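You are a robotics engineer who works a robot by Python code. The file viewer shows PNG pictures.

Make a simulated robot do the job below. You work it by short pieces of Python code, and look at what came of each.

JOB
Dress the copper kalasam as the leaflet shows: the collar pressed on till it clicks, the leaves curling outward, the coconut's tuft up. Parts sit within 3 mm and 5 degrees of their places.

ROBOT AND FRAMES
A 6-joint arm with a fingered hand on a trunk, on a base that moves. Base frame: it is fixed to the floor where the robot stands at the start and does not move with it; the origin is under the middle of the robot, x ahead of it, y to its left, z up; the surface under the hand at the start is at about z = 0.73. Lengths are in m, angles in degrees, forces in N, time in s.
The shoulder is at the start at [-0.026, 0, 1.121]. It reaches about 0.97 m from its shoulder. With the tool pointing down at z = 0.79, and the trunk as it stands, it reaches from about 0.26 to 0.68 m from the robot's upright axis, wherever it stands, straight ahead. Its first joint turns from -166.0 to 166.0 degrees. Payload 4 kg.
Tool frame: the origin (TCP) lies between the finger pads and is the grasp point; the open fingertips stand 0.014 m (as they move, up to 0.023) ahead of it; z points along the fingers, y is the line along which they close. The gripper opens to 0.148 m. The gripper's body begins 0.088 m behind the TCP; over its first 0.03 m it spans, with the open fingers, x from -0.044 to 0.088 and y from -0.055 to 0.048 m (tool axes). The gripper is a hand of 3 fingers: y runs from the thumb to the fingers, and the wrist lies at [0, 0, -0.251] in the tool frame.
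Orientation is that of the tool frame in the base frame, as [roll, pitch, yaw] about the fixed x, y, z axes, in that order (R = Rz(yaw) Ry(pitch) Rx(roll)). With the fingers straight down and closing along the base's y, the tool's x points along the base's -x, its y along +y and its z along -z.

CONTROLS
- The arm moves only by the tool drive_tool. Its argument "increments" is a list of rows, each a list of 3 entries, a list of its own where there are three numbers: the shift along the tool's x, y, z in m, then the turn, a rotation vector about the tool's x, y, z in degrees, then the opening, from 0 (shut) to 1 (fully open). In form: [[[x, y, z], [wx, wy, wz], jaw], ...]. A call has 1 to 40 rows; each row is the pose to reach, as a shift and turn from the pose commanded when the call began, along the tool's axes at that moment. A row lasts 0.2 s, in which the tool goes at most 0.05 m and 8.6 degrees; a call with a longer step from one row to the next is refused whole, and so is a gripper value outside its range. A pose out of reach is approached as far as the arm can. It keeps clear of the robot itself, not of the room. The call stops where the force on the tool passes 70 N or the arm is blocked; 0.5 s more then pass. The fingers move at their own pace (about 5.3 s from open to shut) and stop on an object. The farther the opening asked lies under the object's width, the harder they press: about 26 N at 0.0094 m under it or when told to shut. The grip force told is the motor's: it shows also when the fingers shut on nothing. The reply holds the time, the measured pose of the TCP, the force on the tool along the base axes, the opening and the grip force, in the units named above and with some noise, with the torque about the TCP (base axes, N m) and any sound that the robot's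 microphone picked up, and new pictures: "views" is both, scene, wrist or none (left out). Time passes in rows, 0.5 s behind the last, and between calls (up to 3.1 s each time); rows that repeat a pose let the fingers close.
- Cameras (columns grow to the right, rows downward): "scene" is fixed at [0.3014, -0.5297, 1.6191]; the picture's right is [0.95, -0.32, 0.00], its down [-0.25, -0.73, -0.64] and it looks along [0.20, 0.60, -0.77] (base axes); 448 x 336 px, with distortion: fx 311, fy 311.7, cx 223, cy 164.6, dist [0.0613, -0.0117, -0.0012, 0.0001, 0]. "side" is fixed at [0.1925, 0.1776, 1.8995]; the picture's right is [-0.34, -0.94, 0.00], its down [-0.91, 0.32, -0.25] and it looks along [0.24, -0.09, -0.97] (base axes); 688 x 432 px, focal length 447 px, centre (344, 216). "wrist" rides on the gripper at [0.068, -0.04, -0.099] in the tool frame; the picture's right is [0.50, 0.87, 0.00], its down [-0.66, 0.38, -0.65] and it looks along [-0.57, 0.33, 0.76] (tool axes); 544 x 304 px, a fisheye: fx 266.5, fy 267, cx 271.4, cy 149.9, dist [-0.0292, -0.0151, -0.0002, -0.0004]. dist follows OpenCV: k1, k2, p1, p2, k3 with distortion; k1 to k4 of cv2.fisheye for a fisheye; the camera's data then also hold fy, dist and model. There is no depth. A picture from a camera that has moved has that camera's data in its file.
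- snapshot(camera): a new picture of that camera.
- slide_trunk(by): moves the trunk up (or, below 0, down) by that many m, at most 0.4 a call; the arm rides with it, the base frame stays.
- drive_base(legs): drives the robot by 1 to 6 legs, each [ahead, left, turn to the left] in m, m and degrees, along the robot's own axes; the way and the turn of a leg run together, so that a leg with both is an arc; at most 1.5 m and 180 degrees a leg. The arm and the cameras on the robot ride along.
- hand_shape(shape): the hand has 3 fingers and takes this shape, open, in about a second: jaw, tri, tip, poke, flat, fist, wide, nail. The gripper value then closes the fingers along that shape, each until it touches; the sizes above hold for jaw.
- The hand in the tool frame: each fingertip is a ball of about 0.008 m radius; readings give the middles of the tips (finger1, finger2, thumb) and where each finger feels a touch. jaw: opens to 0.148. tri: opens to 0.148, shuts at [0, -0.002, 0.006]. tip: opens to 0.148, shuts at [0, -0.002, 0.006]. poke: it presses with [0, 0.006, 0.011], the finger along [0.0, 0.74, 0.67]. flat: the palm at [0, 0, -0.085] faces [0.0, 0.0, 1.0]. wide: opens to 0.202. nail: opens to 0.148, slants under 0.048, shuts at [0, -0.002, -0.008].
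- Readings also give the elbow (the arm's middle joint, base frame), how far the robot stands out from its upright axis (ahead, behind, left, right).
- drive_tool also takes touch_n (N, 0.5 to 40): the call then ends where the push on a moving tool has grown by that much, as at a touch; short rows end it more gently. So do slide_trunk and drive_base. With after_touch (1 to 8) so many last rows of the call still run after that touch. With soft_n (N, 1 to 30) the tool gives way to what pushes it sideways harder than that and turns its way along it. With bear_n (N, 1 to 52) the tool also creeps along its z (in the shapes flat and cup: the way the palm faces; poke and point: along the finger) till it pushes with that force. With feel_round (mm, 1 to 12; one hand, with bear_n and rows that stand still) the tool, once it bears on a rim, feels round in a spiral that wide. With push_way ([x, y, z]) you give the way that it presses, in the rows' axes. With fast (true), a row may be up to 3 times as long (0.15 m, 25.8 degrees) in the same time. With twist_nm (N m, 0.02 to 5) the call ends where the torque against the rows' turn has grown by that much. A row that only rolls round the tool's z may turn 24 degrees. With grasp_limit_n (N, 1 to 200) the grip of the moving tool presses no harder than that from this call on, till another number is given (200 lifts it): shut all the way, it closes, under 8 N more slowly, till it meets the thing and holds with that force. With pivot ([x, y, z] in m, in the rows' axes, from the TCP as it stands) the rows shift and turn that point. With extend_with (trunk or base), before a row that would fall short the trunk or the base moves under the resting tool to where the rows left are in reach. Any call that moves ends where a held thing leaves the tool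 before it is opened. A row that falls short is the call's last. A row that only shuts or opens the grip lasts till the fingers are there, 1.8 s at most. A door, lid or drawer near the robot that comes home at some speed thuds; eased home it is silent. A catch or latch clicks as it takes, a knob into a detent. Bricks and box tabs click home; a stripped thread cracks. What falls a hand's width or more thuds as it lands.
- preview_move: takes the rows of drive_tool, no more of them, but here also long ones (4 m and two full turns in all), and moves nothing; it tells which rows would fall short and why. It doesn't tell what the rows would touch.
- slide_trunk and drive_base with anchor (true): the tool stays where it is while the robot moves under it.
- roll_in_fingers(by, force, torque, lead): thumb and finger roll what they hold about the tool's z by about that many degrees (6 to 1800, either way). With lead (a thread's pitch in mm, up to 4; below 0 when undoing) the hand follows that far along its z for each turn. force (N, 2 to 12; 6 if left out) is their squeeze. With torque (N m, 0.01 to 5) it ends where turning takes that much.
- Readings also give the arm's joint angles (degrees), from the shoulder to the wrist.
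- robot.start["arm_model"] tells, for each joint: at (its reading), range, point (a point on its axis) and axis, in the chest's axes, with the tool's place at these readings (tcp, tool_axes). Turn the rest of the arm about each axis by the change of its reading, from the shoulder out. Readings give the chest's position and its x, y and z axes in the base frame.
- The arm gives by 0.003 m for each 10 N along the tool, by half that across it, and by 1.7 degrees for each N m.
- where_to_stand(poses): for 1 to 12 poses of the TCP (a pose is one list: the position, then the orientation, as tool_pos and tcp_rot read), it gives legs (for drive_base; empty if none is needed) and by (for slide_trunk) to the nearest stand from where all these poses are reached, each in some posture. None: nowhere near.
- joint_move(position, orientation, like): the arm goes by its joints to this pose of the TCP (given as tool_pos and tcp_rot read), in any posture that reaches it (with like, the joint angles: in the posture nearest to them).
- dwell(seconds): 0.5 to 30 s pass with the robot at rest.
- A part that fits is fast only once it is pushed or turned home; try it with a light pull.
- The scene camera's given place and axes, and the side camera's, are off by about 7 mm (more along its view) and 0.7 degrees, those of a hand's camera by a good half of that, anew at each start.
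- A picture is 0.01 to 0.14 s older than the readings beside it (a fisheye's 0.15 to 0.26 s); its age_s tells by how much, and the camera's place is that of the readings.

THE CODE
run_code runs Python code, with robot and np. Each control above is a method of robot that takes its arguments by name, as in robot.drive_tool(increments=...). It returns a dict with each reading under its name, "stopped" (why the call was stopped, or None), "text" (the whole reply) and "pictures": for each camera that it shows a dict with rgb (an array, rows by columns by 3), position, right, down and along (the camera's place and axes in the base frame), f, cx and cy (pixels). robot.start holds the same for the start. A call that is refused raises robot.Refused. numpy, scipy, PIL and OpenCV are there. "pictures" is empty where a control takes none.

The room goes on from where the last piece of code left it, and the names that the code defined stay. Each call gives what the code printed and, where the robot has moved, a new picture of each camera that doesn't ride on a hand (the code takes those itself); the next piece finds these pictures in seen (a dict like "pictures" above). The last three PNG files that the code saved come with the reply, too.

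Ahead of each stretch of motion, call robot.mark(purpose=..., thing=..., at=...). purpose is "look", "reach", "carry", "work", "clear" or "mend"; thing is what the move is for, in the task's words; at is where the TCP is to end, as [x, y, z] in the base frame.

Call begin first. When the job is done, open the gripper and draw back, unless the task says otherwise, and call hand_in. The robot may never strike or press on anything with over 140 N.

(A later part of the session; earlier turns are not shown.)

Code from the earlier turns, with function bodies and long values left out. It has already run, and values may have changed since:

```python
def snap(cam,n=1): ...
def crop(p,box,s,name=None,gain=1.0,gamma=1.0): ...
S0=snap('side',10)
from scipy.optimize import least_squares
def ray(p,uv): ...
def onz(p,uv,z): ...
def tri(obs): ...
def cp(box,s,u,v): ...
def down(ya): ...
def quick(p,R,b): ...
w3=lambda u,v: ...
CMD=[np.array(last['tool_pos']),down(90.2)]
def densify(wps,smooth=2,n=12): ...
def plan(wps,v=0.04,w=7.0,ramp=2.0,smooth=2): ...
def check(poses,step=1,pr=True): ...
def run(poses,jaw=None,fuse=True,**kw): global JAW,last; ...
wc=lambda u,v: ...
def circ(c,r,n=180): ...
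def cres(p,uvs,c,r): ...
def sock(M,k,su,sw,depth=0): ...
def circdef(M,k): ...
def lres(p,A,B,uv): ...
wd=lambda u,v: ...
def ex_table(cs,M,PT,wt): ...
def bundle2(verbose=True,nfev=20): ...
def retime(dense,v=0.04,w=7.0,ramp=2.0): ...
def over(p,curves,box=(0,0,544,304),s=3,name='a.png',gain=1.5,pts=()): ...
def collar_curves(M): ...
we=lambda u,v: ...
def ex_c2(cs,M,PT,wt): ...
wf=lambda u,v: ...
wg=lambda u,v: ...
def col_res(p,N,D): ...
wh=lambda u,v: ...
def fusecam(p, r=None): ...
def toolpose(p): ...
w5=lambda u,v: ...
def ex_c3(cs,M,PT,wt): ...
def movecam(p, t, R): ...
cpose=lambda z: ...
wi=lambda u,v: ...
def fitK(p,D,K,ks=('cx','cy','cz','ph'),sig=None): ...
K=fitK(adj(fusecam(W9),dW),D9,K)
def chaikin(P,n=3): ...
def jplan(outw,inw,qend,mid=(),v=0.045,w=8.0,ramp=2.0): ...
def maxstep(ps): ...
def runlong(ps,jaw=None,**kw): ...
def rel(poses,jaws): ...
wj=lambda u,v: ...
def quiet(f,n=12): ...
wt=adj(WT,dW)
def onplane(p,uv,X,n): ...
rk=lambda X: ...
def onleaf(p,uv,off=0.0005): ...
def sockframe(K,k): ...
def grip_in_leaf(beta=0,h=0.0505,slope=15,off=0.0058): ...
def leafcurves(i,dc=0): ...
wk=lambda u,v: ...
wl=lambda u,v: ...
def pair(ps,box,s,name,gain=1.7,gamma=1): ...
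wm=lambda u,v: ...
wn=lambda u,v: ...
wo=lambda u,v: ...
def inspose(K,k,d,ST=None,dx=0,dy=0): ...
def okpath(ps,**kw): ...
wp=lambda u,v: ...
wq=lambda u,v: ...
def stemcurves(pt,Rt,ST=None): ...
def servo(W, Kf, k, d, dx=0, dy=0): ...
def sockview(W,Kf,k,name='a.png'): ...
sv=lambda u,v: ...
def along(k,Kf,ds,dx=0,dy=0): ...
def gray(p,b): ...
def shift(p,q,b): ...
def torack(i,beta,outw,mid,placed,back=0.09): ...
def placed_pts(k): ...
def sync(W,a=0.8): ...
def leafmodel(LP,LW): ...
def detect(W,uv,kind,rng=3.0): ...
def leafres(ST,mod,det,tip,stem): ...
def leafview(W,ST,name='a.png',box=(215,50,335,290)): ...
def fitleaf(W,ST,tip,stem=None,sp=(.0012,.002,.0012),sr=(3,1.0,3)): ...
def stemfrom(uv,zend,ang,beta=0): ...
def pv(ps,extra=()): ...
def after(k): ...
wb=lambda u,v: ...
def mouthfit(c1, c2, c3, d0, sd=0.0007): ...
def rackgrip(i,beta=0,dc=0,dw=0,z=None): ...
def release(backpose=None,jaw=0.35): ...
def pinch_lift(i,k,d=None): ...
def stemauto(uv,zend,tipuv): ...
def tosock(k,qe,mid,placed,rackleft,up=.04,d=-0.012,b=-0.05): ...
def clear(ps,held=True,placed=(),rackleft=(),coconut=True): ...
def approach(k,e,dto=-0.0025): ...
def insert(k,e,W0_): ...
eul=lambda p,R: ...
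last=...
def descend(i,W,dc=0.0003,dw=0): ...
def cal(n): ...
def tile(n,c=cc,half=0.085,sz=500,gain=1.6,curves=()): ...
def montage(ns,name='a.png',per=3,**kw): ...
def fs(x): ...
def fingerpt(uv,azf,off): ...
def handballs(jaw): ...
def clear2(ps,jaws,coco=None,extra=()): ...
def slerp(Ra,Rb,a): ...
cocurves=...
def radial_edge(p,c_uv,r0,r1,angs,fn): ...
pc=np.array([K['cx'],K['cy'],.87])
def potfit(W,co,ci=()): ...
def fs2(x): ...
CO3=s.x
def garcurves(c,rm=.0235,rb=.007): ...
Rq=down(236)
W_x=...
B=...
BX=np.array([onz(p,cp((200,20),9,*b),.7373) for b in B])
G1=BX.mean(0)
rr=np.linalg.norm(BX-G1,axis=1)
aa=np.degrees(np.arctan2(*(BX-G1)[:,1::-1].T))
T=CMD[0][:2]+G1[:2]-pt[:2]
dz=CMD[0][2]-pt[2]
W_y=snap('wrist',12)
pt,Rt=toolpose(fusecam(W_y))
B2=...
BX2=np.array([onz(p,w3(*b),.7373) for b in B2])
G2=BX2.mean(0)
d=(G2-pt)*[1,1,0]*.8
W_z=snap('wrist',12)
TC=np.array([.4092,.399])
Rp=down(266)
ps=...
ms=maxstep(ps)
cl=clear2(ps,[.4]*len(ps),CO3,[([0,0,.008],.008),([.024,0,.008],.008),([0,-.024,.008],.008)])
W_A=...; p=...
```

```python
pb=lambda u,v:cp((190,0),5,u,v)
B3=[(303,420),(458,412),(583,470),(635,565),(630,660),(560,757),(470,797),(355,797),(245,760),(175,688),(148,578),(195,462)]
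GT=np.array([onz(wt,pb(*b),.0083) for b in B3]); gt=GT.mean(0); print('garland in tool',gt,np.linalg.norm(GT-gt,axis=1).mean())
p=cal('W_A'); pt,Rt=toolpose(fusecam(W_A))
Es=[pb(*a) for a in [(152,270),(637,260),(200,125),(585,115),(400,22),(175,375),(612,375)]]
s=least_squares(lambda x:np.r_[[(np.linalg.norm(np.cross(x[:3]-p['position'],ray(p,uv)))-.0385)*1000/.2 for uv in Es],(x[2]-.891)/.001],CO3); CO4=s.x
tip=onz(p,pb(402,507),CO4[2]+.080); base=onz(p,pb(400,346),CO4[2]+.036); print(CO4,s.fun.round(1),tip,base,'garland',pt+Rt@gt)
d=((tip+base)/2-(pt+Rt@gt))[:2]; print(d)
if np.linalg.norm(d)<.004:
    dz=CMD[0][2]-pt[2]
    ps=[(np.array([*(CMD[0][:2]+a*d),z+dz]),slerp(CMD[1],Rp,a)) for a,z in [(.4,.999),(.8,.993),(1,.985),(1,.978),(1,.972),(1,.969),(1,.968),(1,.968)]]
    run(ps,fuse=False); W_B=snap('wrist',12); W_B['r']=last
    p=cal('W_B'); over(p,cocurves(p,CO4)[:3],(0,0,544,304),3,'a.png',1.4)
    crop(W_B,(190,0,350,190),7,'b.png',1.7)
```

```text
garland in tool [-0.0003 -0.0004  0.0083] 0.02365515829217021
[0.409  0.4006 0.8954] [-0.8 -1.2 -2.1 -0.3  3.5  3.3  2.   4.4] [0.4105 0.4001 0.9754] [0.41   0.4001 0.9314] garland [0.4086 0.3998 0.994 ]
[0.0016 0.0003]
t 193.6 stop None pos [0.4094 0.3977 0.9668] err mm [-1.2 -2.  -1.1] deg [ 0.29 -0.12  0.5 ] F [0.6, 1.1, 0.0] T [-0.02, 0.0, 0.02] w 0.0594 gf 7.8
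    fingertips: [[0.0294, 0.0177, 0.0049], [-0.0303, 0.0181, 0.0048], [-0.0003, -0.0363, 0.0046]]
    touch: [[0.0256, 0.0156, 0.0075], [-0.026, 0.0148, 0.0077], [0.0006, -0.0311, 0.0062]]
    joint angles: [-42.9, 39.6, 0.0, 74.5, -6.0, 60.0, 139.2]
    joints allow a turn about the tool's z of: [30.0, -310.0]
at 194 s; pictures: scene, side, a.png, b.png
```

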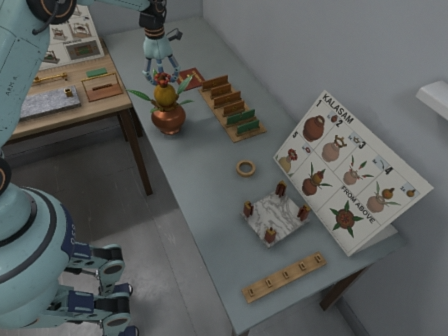

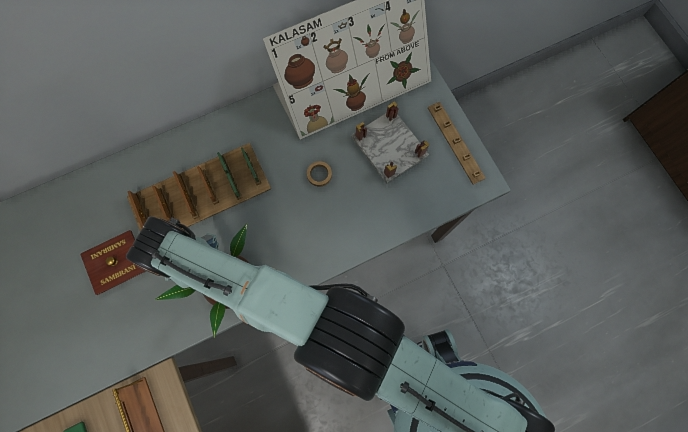

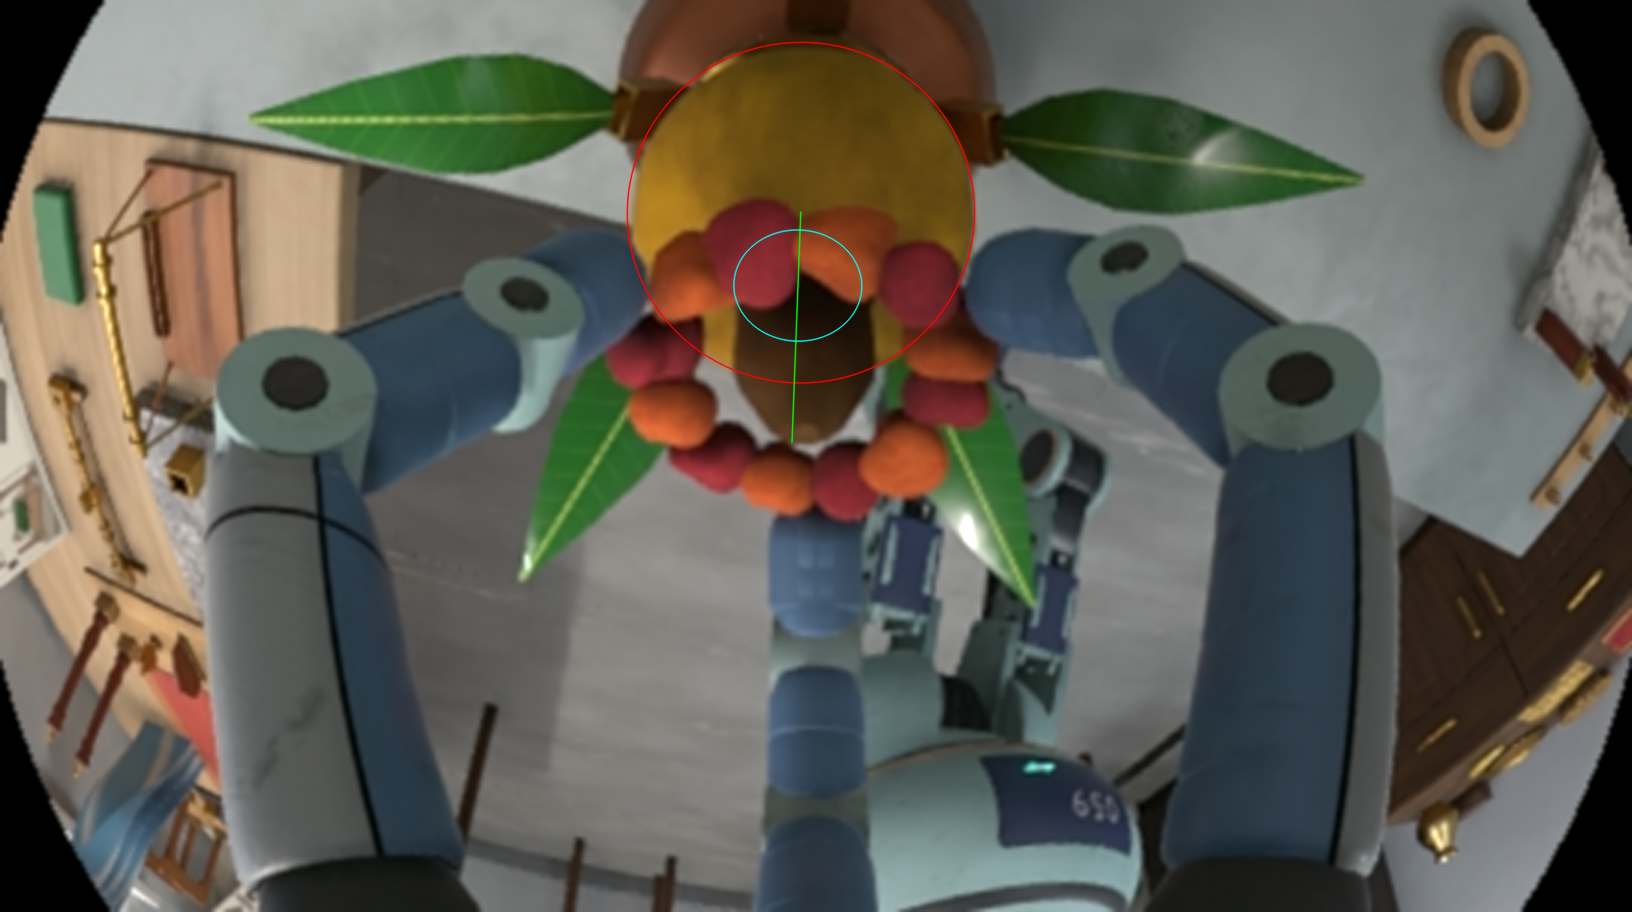

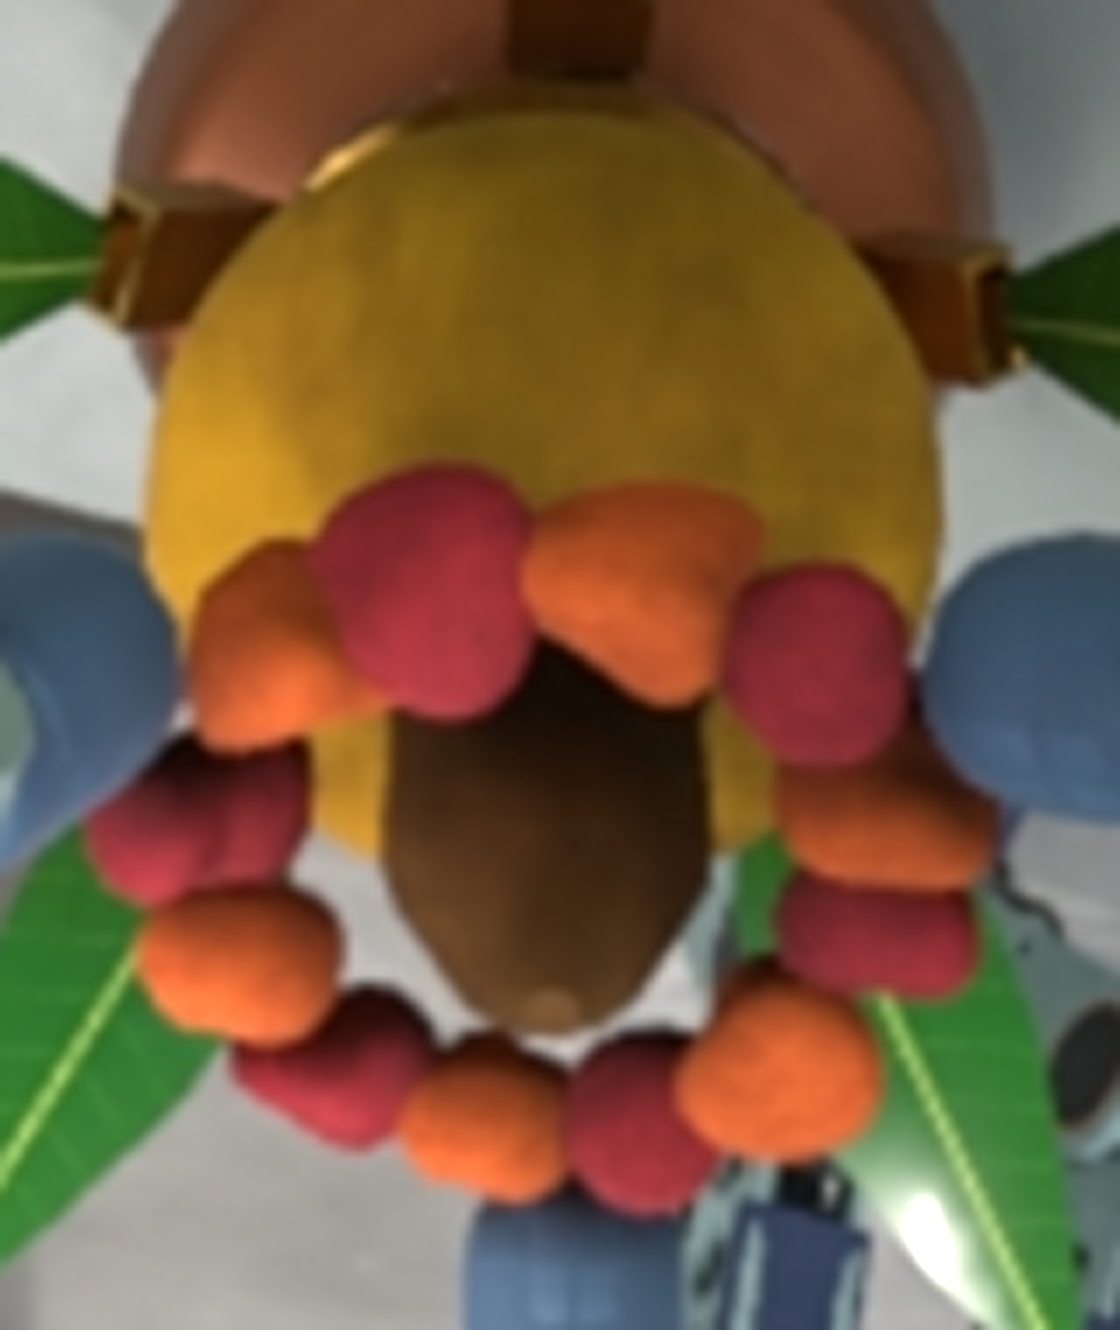

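```python
p7=lambda u,v:cp((190,0),7,u,v)
p=cal('W_B'); pt,Rt=toolpose(fusecam(W_B))
Es=[p7(*a) for a in [(146,500),(942,510),(190,325),(305,192),(560,110),(850,240),(925,380)]]
for R_ in (.0385,.039,.0395):
    s=least_squares(lambda x:np.r_[[(np.linalg.norm(np.cross(x[:3]-p['position'],ray(p,uv)))-R_)*1000/.2 for uv in Es],(x[2]-.8913)/.0005],CO3); print(R_,s.x,s.fun.round(1))
B4=[(425,590),(640,580),(815,665),(887,795),(877,930),(778,1062),(650,1120),(490,1118),(337,1065),(240,965),(202,810),(272,647)]
gt=np.array([onz(wt,p7(*b),.0083) for b in B4]).mean(0)
print('garland',pt+Rt@gt,gt,'tip',[onz(p,p7(548,1010),z) for z in (.970,.9715,.973)])
print('tuft widest',[onz(p,p7(*a),.95) for a in [(384,860),(712,870)]])
# the same reading for the pictures where the coconut stood on its stand
print('tip tri',tri([(cal('W_B'),p7(548,1010)),(cal('W_A'),pb(402,507)),(cal('W_w'),w3(826,307))]))
print('socket corners',[onz(p,p7(*a),K['cz']+K['zs']+.0027) for a in [(155,215),(125,330),(960,265),(980,385)]])
print([sock(K,k,a,b) for k in (1,4) for a,b in [(-1,1),(-1,-1)]])
```

```text
0.0385 [0.4085 0.3996 0.8928] [ 3.1  0.9  0.9 -1.4 -1.4  2.   0.7  2.9]
0.039 [0.4078 0.3992 0.8919] [ 1.7 -0.3  0.4 -1.2 -0.8  2.1  0.1  1.1]
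0.0395 [0.4071 0.3989 0.891 ] [ 0.3 -1.6 -0.1 -1.1 -0.2  2.1 -0.5 -0.6]
garland [0.4092 0.3986 0.9589] [-0.0007 -0.0005  0.0083] tip [array([0.4067, 0.3975, 0.97  ]), array([0.4078, 0.398 , 0.9715]), array([0.4089, 0.3986, 0.973 ])]
tuft widest [array([0.3993, 0.4077, 0.95  ]), array([0.4092, 0.3855, 0.95  ])]
tip tri (array([0.4091, 0.3986, 0.9731]), [array([ 0.17, -0.22]), array([1.47, 0.95]), array([-1.7, -0.7])])
socket corners [array([0.4105, 0.448 , 0.8655]), array([0.3964, 0.4462, 0.8655]), array([0.4437, 0.3669, 0.8655]), array([0.4324, 0.3574, 0.8655])]
[array([0.3981, 0.447 , 0.8655]), array([0.4135, 0.448 , 0.8655]), array([0.4456, 0.3672, 0.8655]), array([0.4338, 0.3574, 0.8655])]
at 194 s; pictures: none, as the robot has not moved
```

```python
d=np.array([-.0014,0.0]); Rl=slerp(CMD[1],CMD[1]@Rt.T@Rp,.6)
ps=[(CMD[0]+[a*d[0],a*d[1],-z],Rl) for a,z in [(.6,.001),(1,.004),(1,.008),(1,.012),(1,.016),(1,.019),(1,.021),(1,.0225),(1,.024),(1,.025),(1,.026),(1,.027),(1,.028),(1,.029),(1,.030),(1,.031),(1,.032),(1,.033)]]
run(ps,touch_n=1.8,fuse=False); W_C=snap('wrist',12); W_C['r']=last
p=cal('W_C'); print(toolpose(fusecam(W_C))[0]); crop(W_C,(0,0,544,304),3,'a.png',1.4)
crop(W_C,(190,0,350,210),7,'b.png',1.8)
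```

```text
t 196.7 stop stopped in row 13: the force on the tool changed by as much as was asked; the commanded pose now lies on the row's line, as far along as the tool got pos [0.4086 0.3986 0.9434] err mm [-0.6 -1.1  8.5] deg [ 0.44 -0.21  0.29] F [-0.3, 0.6, 0.2] T [0.04, 0.01, 0.03] w 0.0596 gf 8.0
    fingertips: [[0.0311, 0.018, 0.0044], [-0.0303, 0.0181, 0.0048], [-0.0003, -0.0363, 0.0046]]
    touch: [[0.0259, 0.0154, 0.007], [-0.0261, 0.0149, 0.0058], [-0.0003, -0.0313, 0.0056]]
    joint angles: [-42.8, 41.3, 0.0, 75.7, -6.2, 57.1, 140.1]
    joints allow a turn about the tool's z of: [30.0, -310.0]
    stopped in row 13: the force on the tool changed by as much as was asked; the commanded pose now lies on the row's line, as far along as the tool got
[0.409  0.3984 0.9431]
at 197 s; pictures: scene, side, a.png, b.png
```

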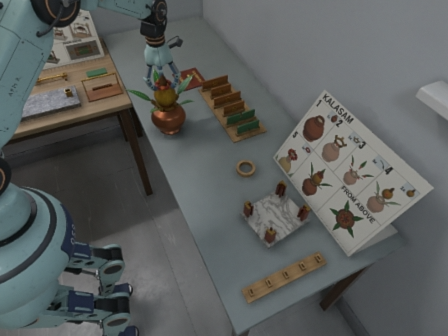

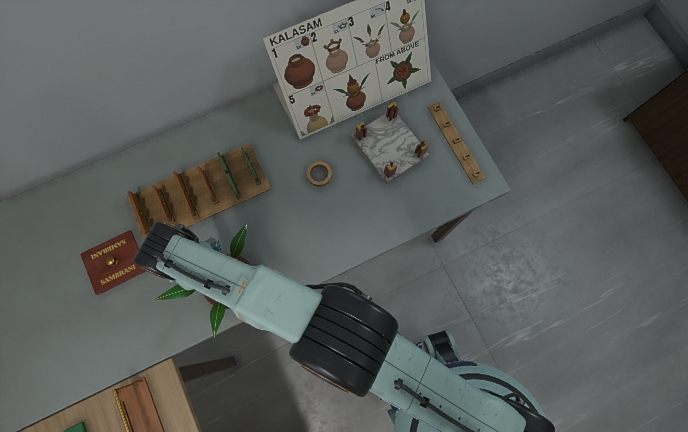

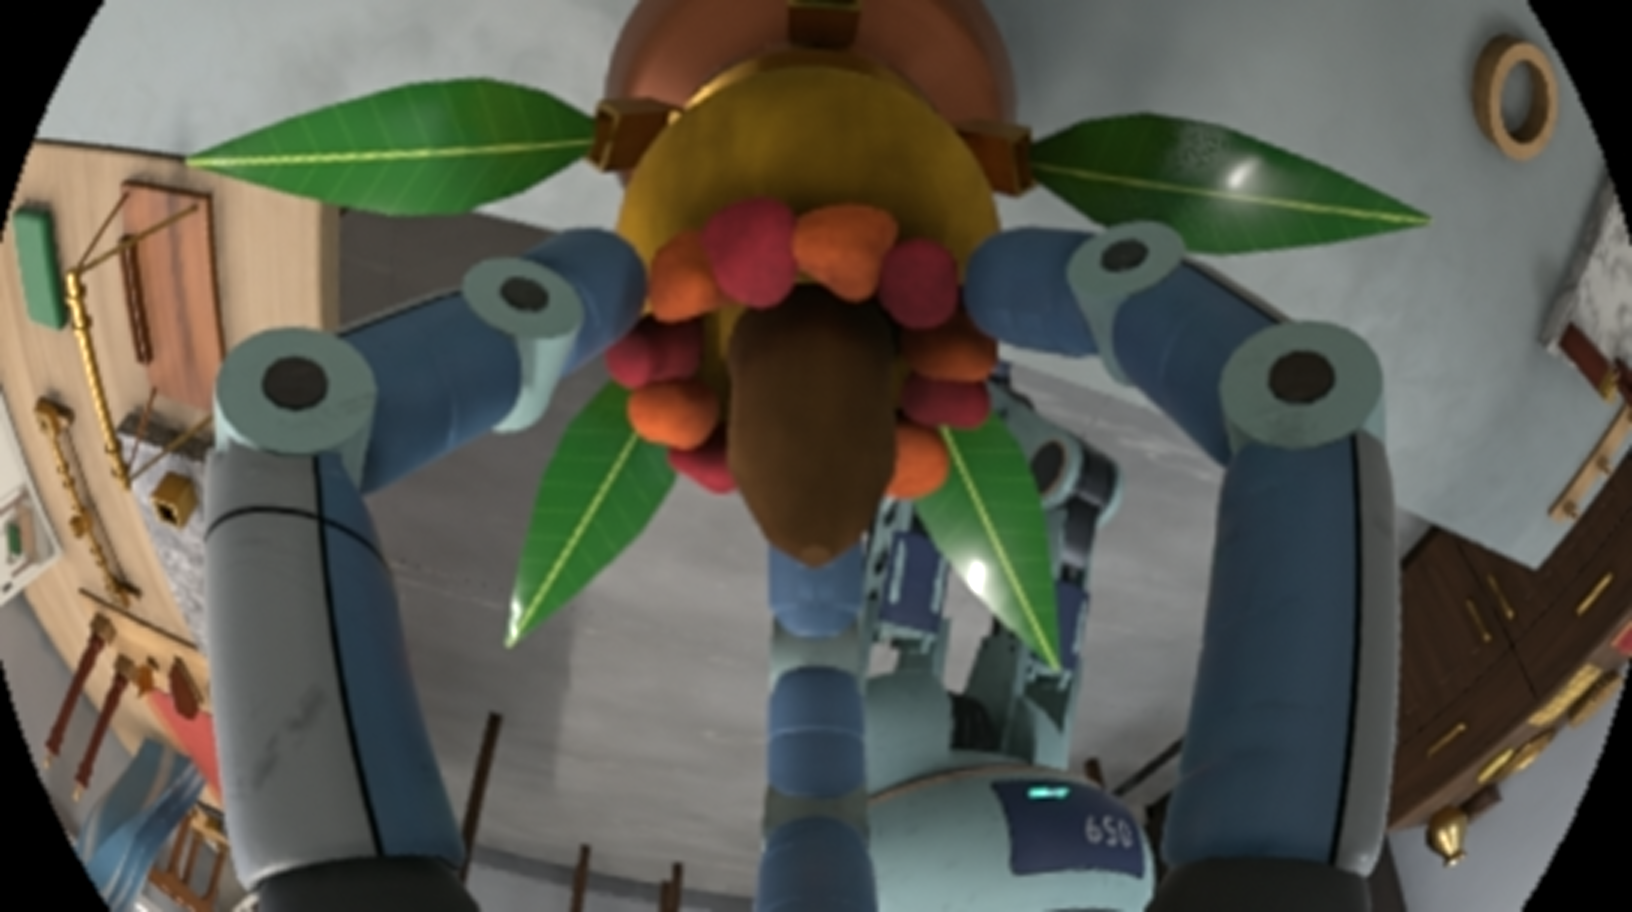

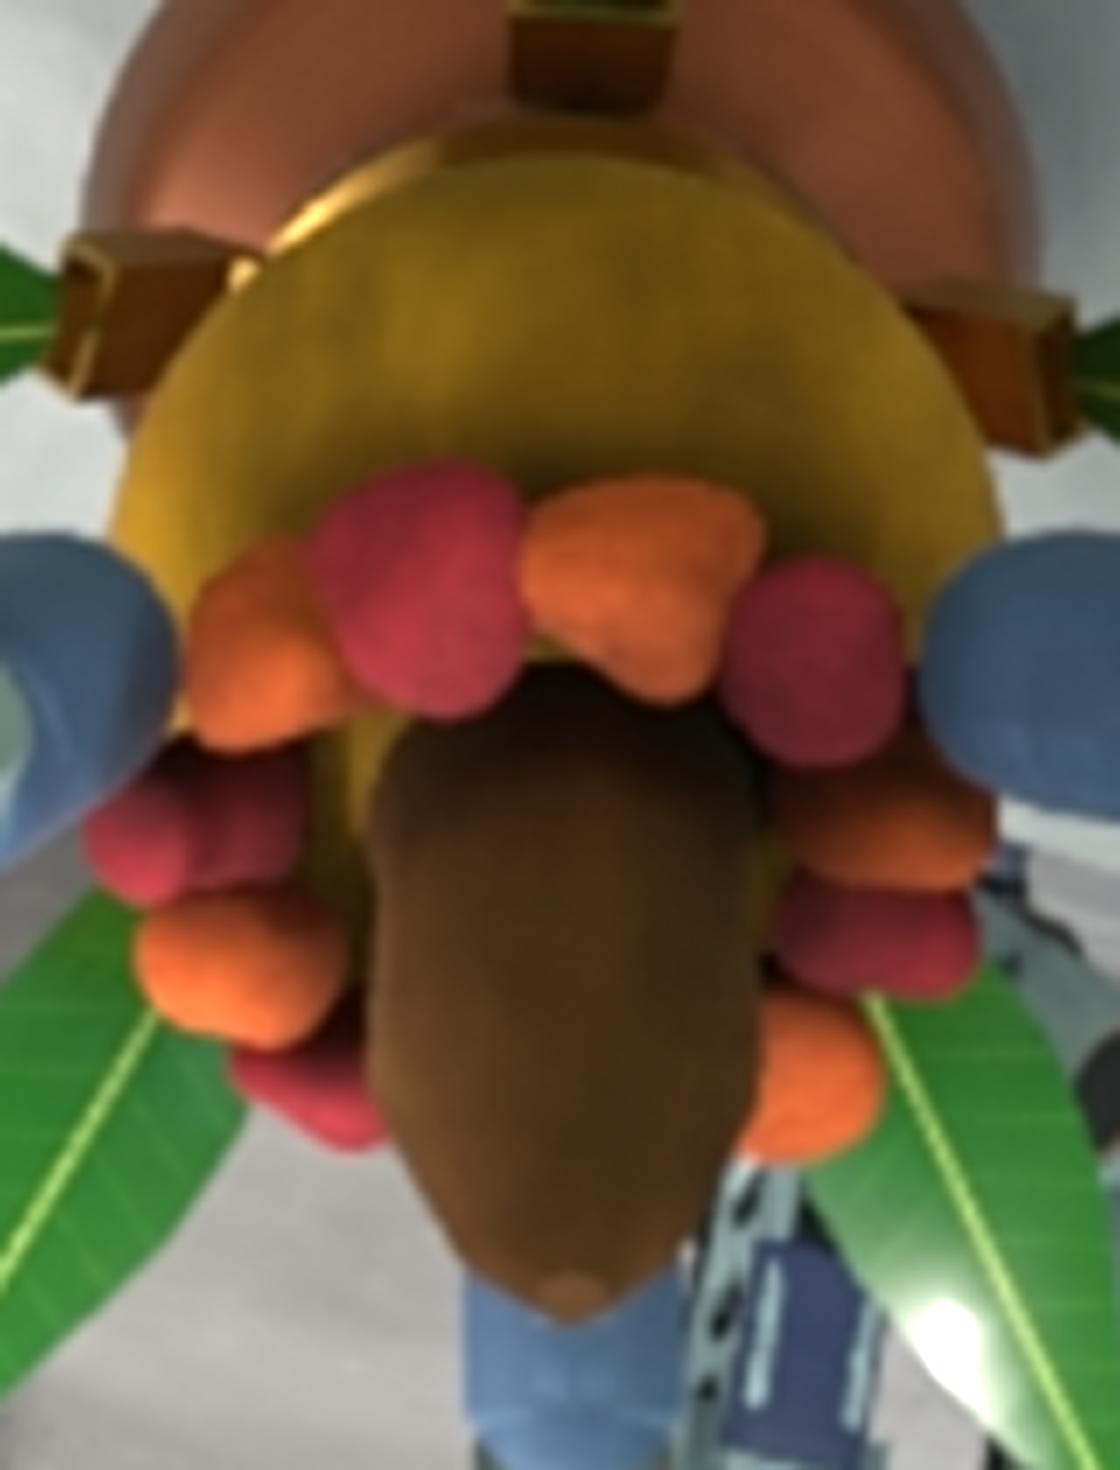

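```python
p=cal('W_C'); pt,Rt=toolpose(fusecam(W_C))
B5=[(423,588),(640,577),(812,662),(887,793),(877,930),(778,1062),(650,1120),(490,1118),(335,1068),(238,967),(198,812),(270,647)]
gt=np.array([onz(wt,p7(*b),.0083) for b in B5]).mean(0); G=pt+Rt@gt
Es=[p7(*a) for a in [(108,530),(1003,530),(165,380),(270,255),(570,152),(905,305),(975,430)]]
s=least_squares(lambda x:np.r_[[(np.linalg.norm(np.cross(x[:3]-p['position'],ray(p,uv)))-.0392)*1000/.2 for uv in Es],(x[2]-.8913)/.0005],CO3); print('coconut',s.x,s.fun.round(1))
tb=[p7(*a) for a in [(368,810),(385,745),(415,708),(555,660),(725,705),(770,800)]]
for z in (.927,.928,.929):
    s2=least_squares(lambda x:cres(p,tb,np.array([x[0],x[1],z]),x[2]),[.408,.399,.0135],x_scale=.001); print('tuft base',z,s2.x,s2.fun.round(1))
print('garland',G,'tip',onz(p,p7(570,1295),.972),tri([(cal('W_B'),p7(548,1010)),(cal('W_A'),pb(402,507)),(cal('W_w'),w3(826,307)),(p,p7(570,1295))]))
sc=np.array([onz(p,p7(*a),K['cz']+K['zs']+.0027) for a in [(112,268),(82,398),(1028,322),(1042,458)]]); sm=np.array([sock(K,k,a,b) for k in (1,4) for a,b in [(-1,1),(-1,-1)]])
print('collar',np.array([K['cx'],K['cy']])+(sc.mean(0)-sm.mean(0))[:2], 'tool tilt',np.degrees(Rt[:2,2]))
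```

```text
coconut [0.4084 0.3988 0.8916] [ 1.6 -0.3 -0.6 -0.6 -0.6  1.9 -0.5  0.6]
tuft base 0.927 [0.4074 0.3971 0.0148] [ 0.3 -0.4 -0.4  1.  -0.8  0.3]
tuft base 0.928 [0.408  0.3974 0.0147] [ 0.3 -0.4 -0.4  1.  -0.8  0.3]
tuft base 0.929 [0.4086 0.3977 0.0145] [ 0.3 -0.4 -0.4  1.  -0.8  0.3]
garland [0.4084 0.3991 0.9348] tip [0.4081 0.3974 0.972 ] (array([0.4095, 0.3986, 0.9736]), [array([ 0.53, -0.06]), array([1.78, 0.91]), array([-1.42, -0.76]), array([-1.28, -0.06])])
collar [0.4077 0.3987] tool tilt [0.1614 0.2655]
at 197 s; pictures: none, as the robot has not moved
```

```python
ps=[(CMD[0]+np.array(a),CMD[1].copy()) for a in [(-.0002,-.0007,.0002),(-.0003,-.0012,.0001),(-.0003,-.0012,-.0002)]]
run(ps,fuse=False); W_D=snap('wrist',12); W_D['r']=last
pair([W_C,W_D],(190,0,350,210),5,'b.png',1.8)
```

```text
t 197.3 stop None pos [0.4091 0.3969 0.9415] err mm [ 0.8 -0.5 -1.7] deg [0. 0. 0.] F [0.7, 0.2, 0.3] T [0.01, 0.01, 0.0] w 0.0596 gf 8.2
    fingertips: [[0.0311, 0.018, 0.0044], [-0.0303, 0.0181, 0.0048], [-0.0003, -0.0363, 0.0046]]
    touch: [[0.0257, 0.0141, 0.0063], [-0.0258, 0.0147, 0.0063], [0.0003, -0.0321, 0.0064]]
    joint angles: [-42.8, 41.1, 0.0, 76.0, -6.2, 57.0, 140.0]
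    joints allow a turn about the tool's z of: [30.0, -310.0]
at 197 s; pictures: scene, side, b.png
```

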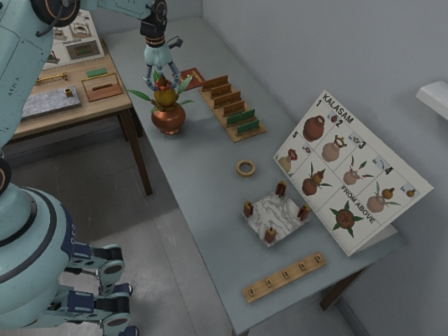

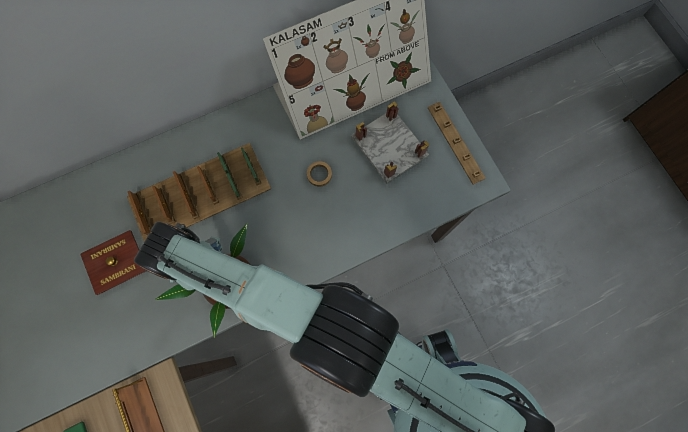

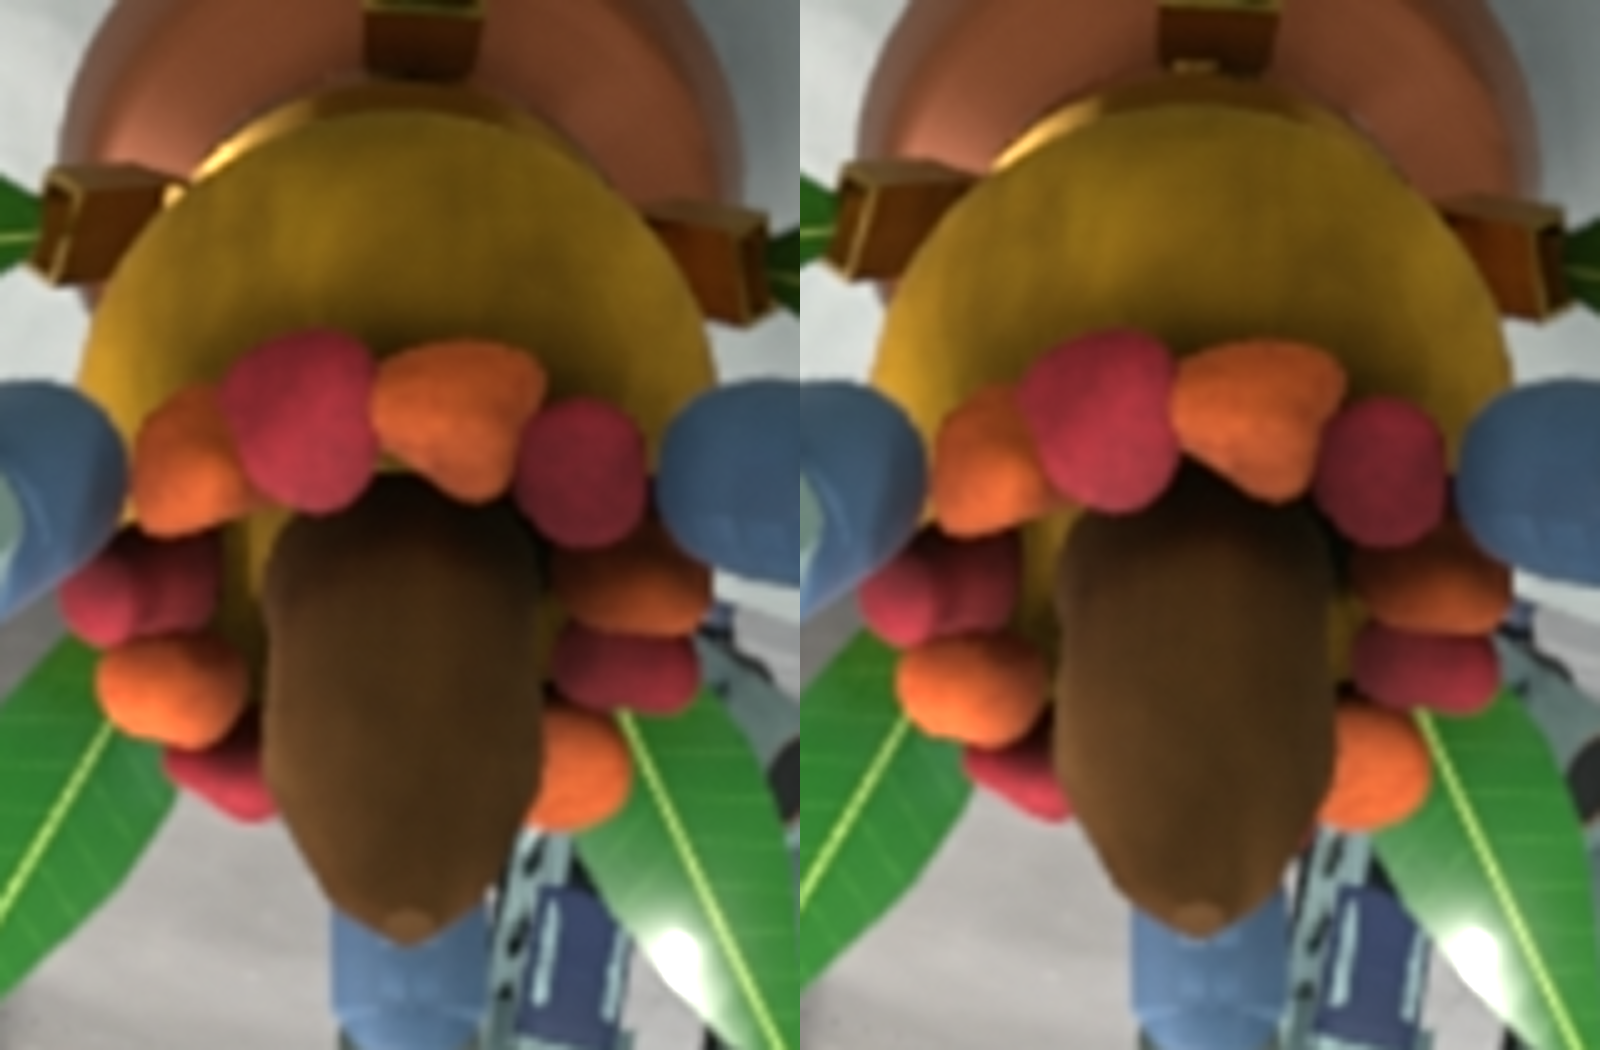

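```python
ps=plan([(CMD[0]+[0,0,.075],CMD[1].copy())],v=0.02,ramp=2.5)
robot.mark(purpose='clear',thing='garland',at=list(map(float,ps[-1][0])))
g=tuple(CMD)
run([g,g]+ps,0.56,fuse=False); W_E=snap('wrist',12); W_E['r']=last; sync(W_E)
crop(W_E,(0,0,544,304),3,'a.png',1.4); crop(W_E,(215,0,330,105),11,'b.png',1.6)
C10=snap('scene',16); montage(['C10'],'c.png',per=1,c=pc+[0,0,.02],half=0.14,sz=900)
```

```text
t 200.5 stop None pos [0.4103 0.3973 1.0164] err mm [ 2.  -0.1 -1.8] deg [-0.  0.  0.] F [-0.2, -0.2, -0.3] T [0.03, -0.04, 0.0] w 0.0828 gf 0.1
    fingertips: [[0.0414, 0.0254, 0.0052], [-0.0431, 0.0258, 0.0054], [-0.0006, -0.0499, 0.0059]]
    joint angles: [-43.4, 36.4, 0.0, 71.8, -5.8, 66.0, 139.6]
    joints allow a turn about the tool's z of: [30.0, -310.0]
at 201 s; pictures: scene, side, a.png, b.png, c.png
```

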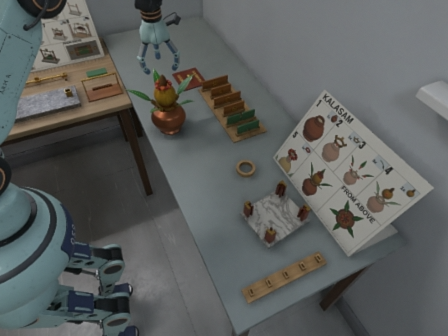

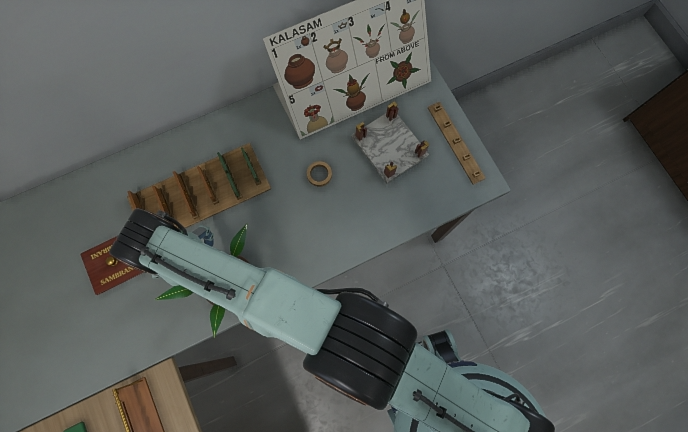

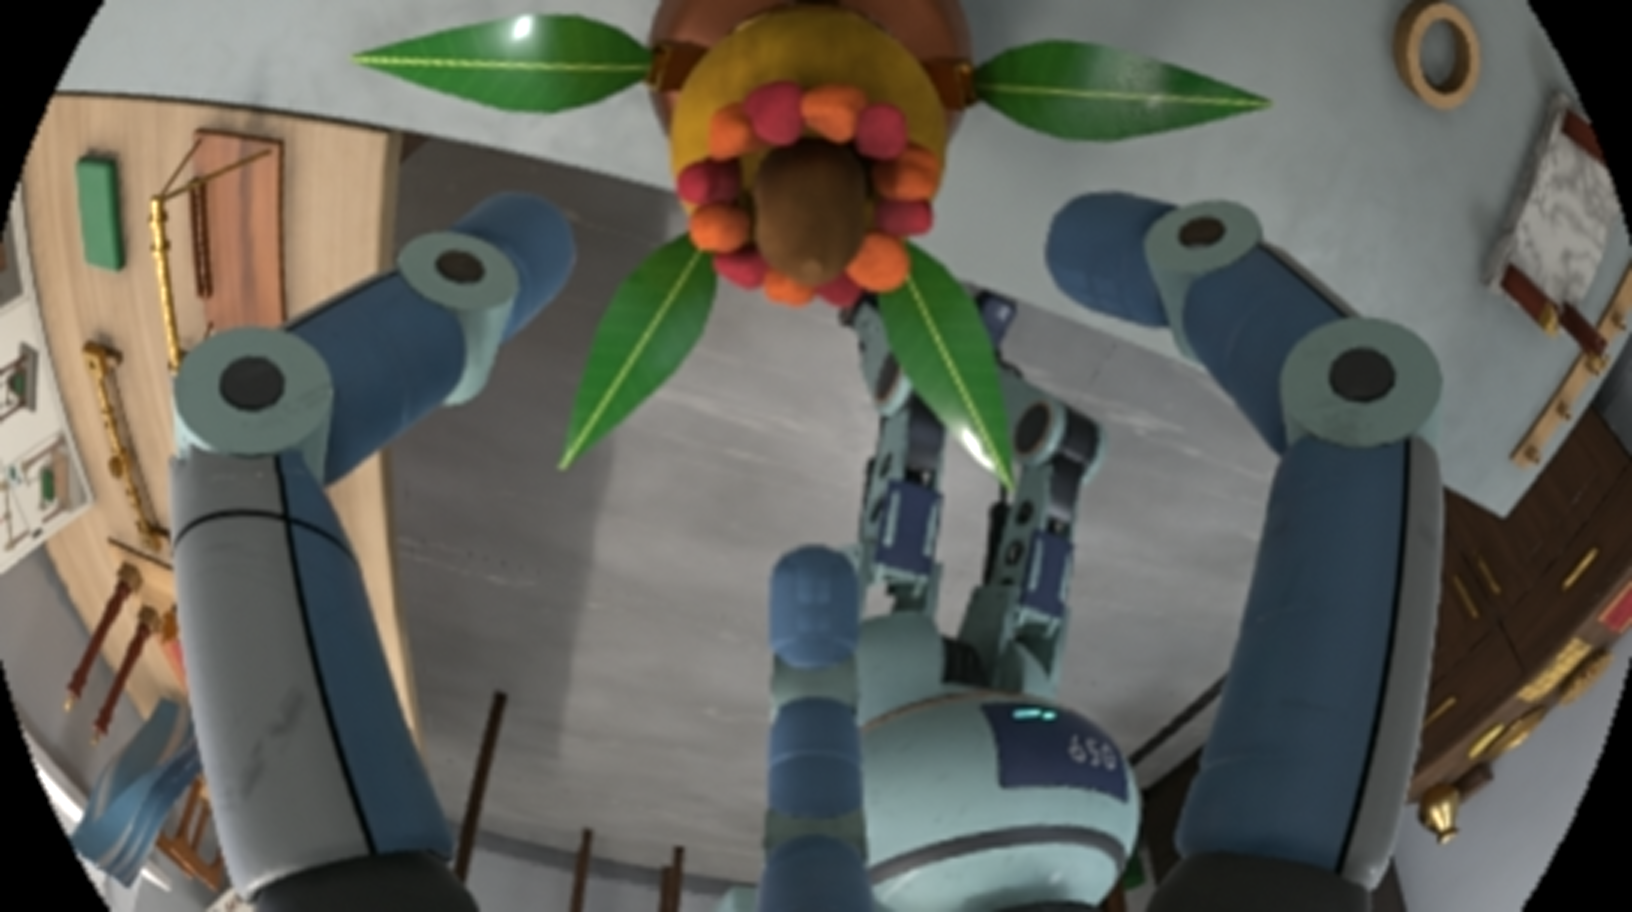

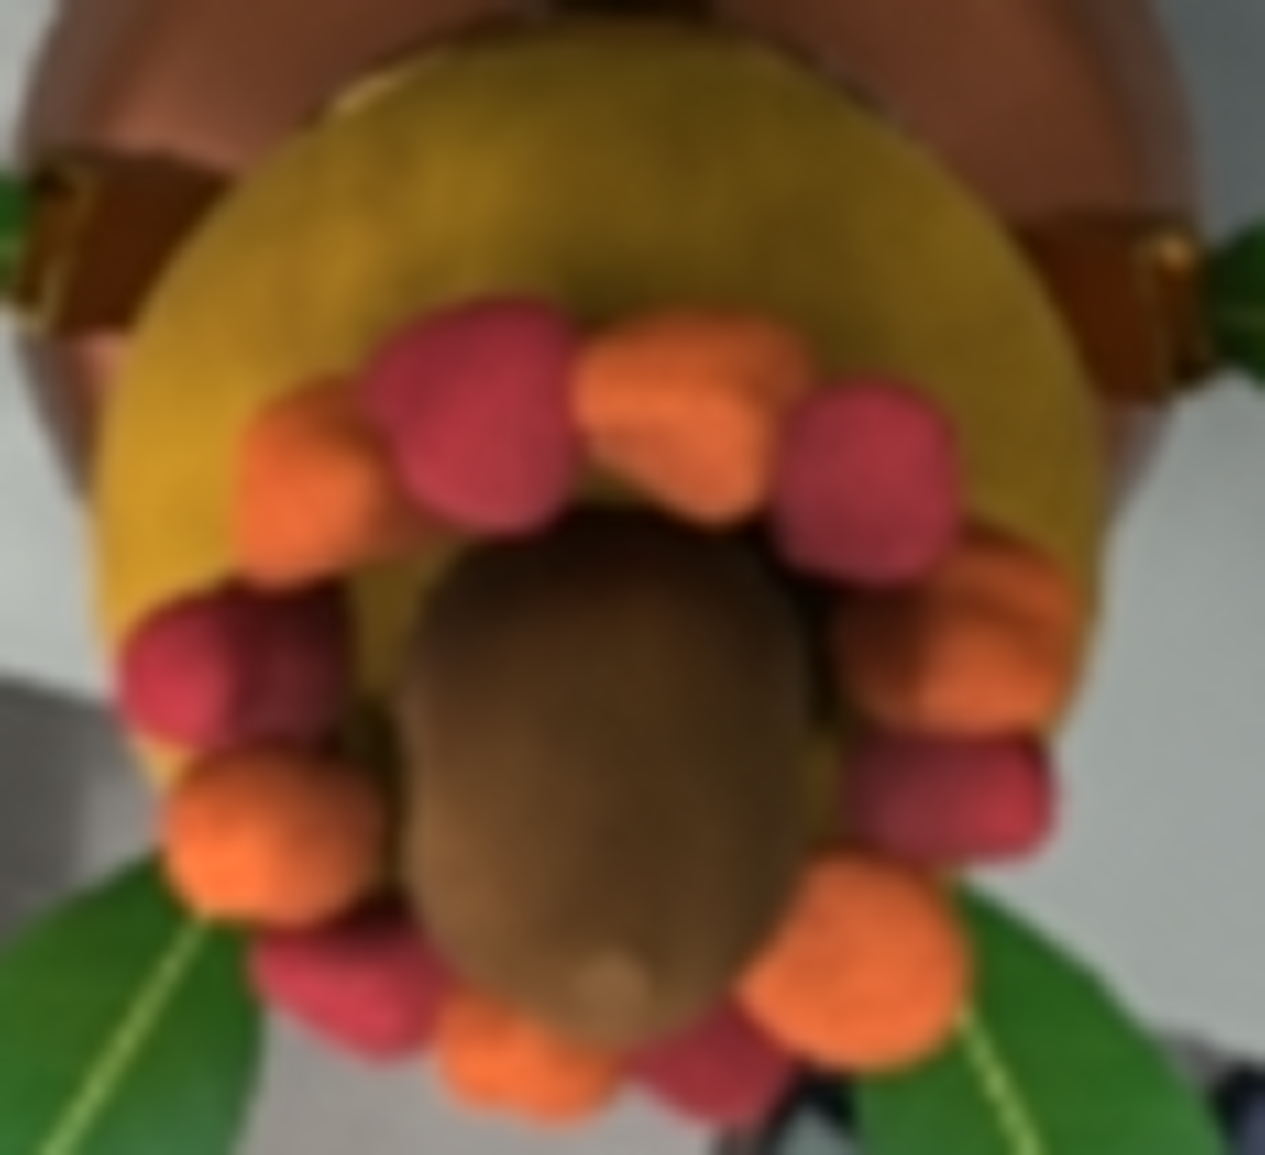

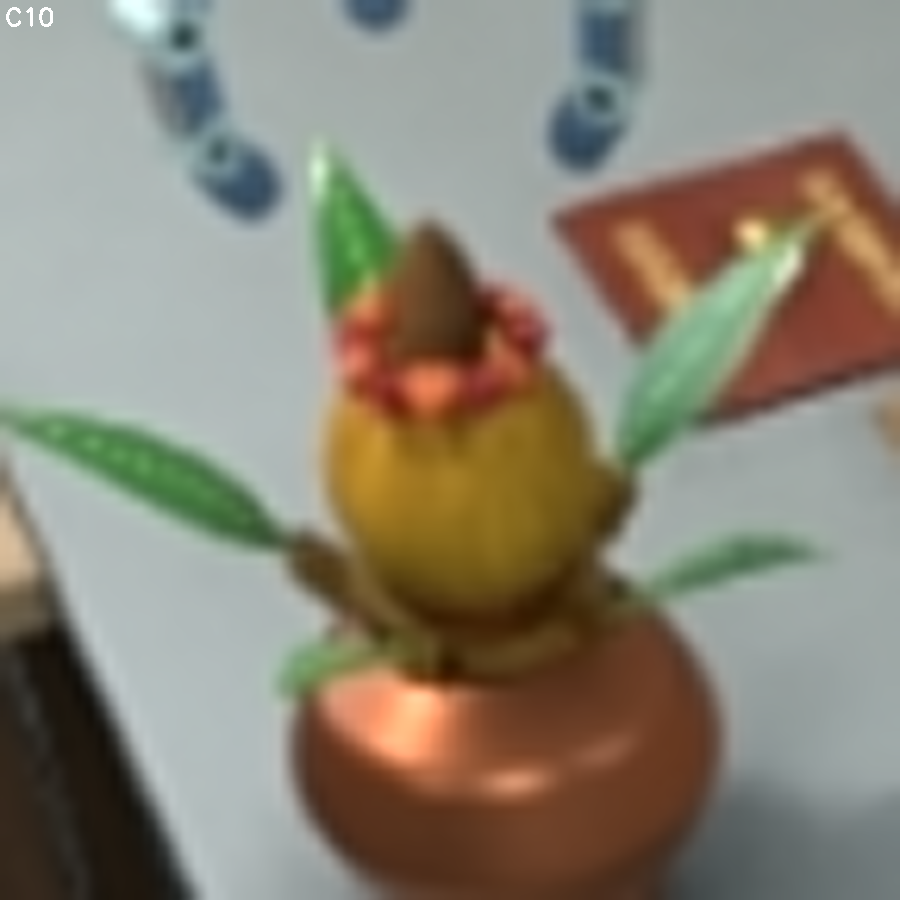

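```python
Rf=down(236)
ps=plan([(CMD[0]+[0,-.03,.035],CMD[1]),(np.array([.44,.13,1.05]),Rf)],v=0.035,w=6,ramp=2.5)
jw=list(np.clip(.56+.037*np.arange(1,len(ps)+1),0,1))
Q=check(ps); cl=clear2(ps,jw,CO3)
if pv(ps) and min(cl.values())>.015:
    robot.mark(purpose='clear',thing='kalasam',at=[.44,.13,1.05])
    run(ps,jw)
W_F=snap('wrist',12); W_F['r']=last; S8=snap('side',20); C11=snap('scene',20)
montage(['S8','C11'],'a.png',per=2,c=pc+[0,0,.02],half=0.165,sz=800)
crop(W_F,(0,0,544,304),3,'b.png',1.4)
pair([S0,S8],(60,0,520,380),2,'c.png',1.5)
```

```text
rows 12 max err 0.0 min margin 29.6 max dq [4. 4. 0. 4. 0. 2. 1.] end [-17.  17.   0.  97.  -3.  59. 142.] min|q6| 59.0
{'leaflet': 0.347, 'coco': 0.047, 'collar': 0.139, 'leaf0': 0.119, 'leaf1': 0.103, 'leaf2': 0.112, 'leaf3': 0.105, 'leaf4': 0.1}
every row is in reach
t 203.2 stop None pos [0.4407 0.1307 1.0505] err mm [0.7 0.7 0.5] deg [-0.14  0.33 -0.2 ] F [0.0, 0.5, -0.2] T [-0.03, 0.03, 0.02] w 0.1463 gf 0.1
    fingertips: [[0.0705, 0.0413, 0.0057], [-0.071, 0.0413, 0.0058], [0.0005, -0.0819, 0.0055]]
    joint angles: [-17.2, 17.0, 0.0, 96.2, -2.7, 59.6, 142.8]
    joints allow a turn about the tool's z of: [30.0, -310.0]
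at 203 s; pictures: scene, side, a.png, b.png, c.png
```

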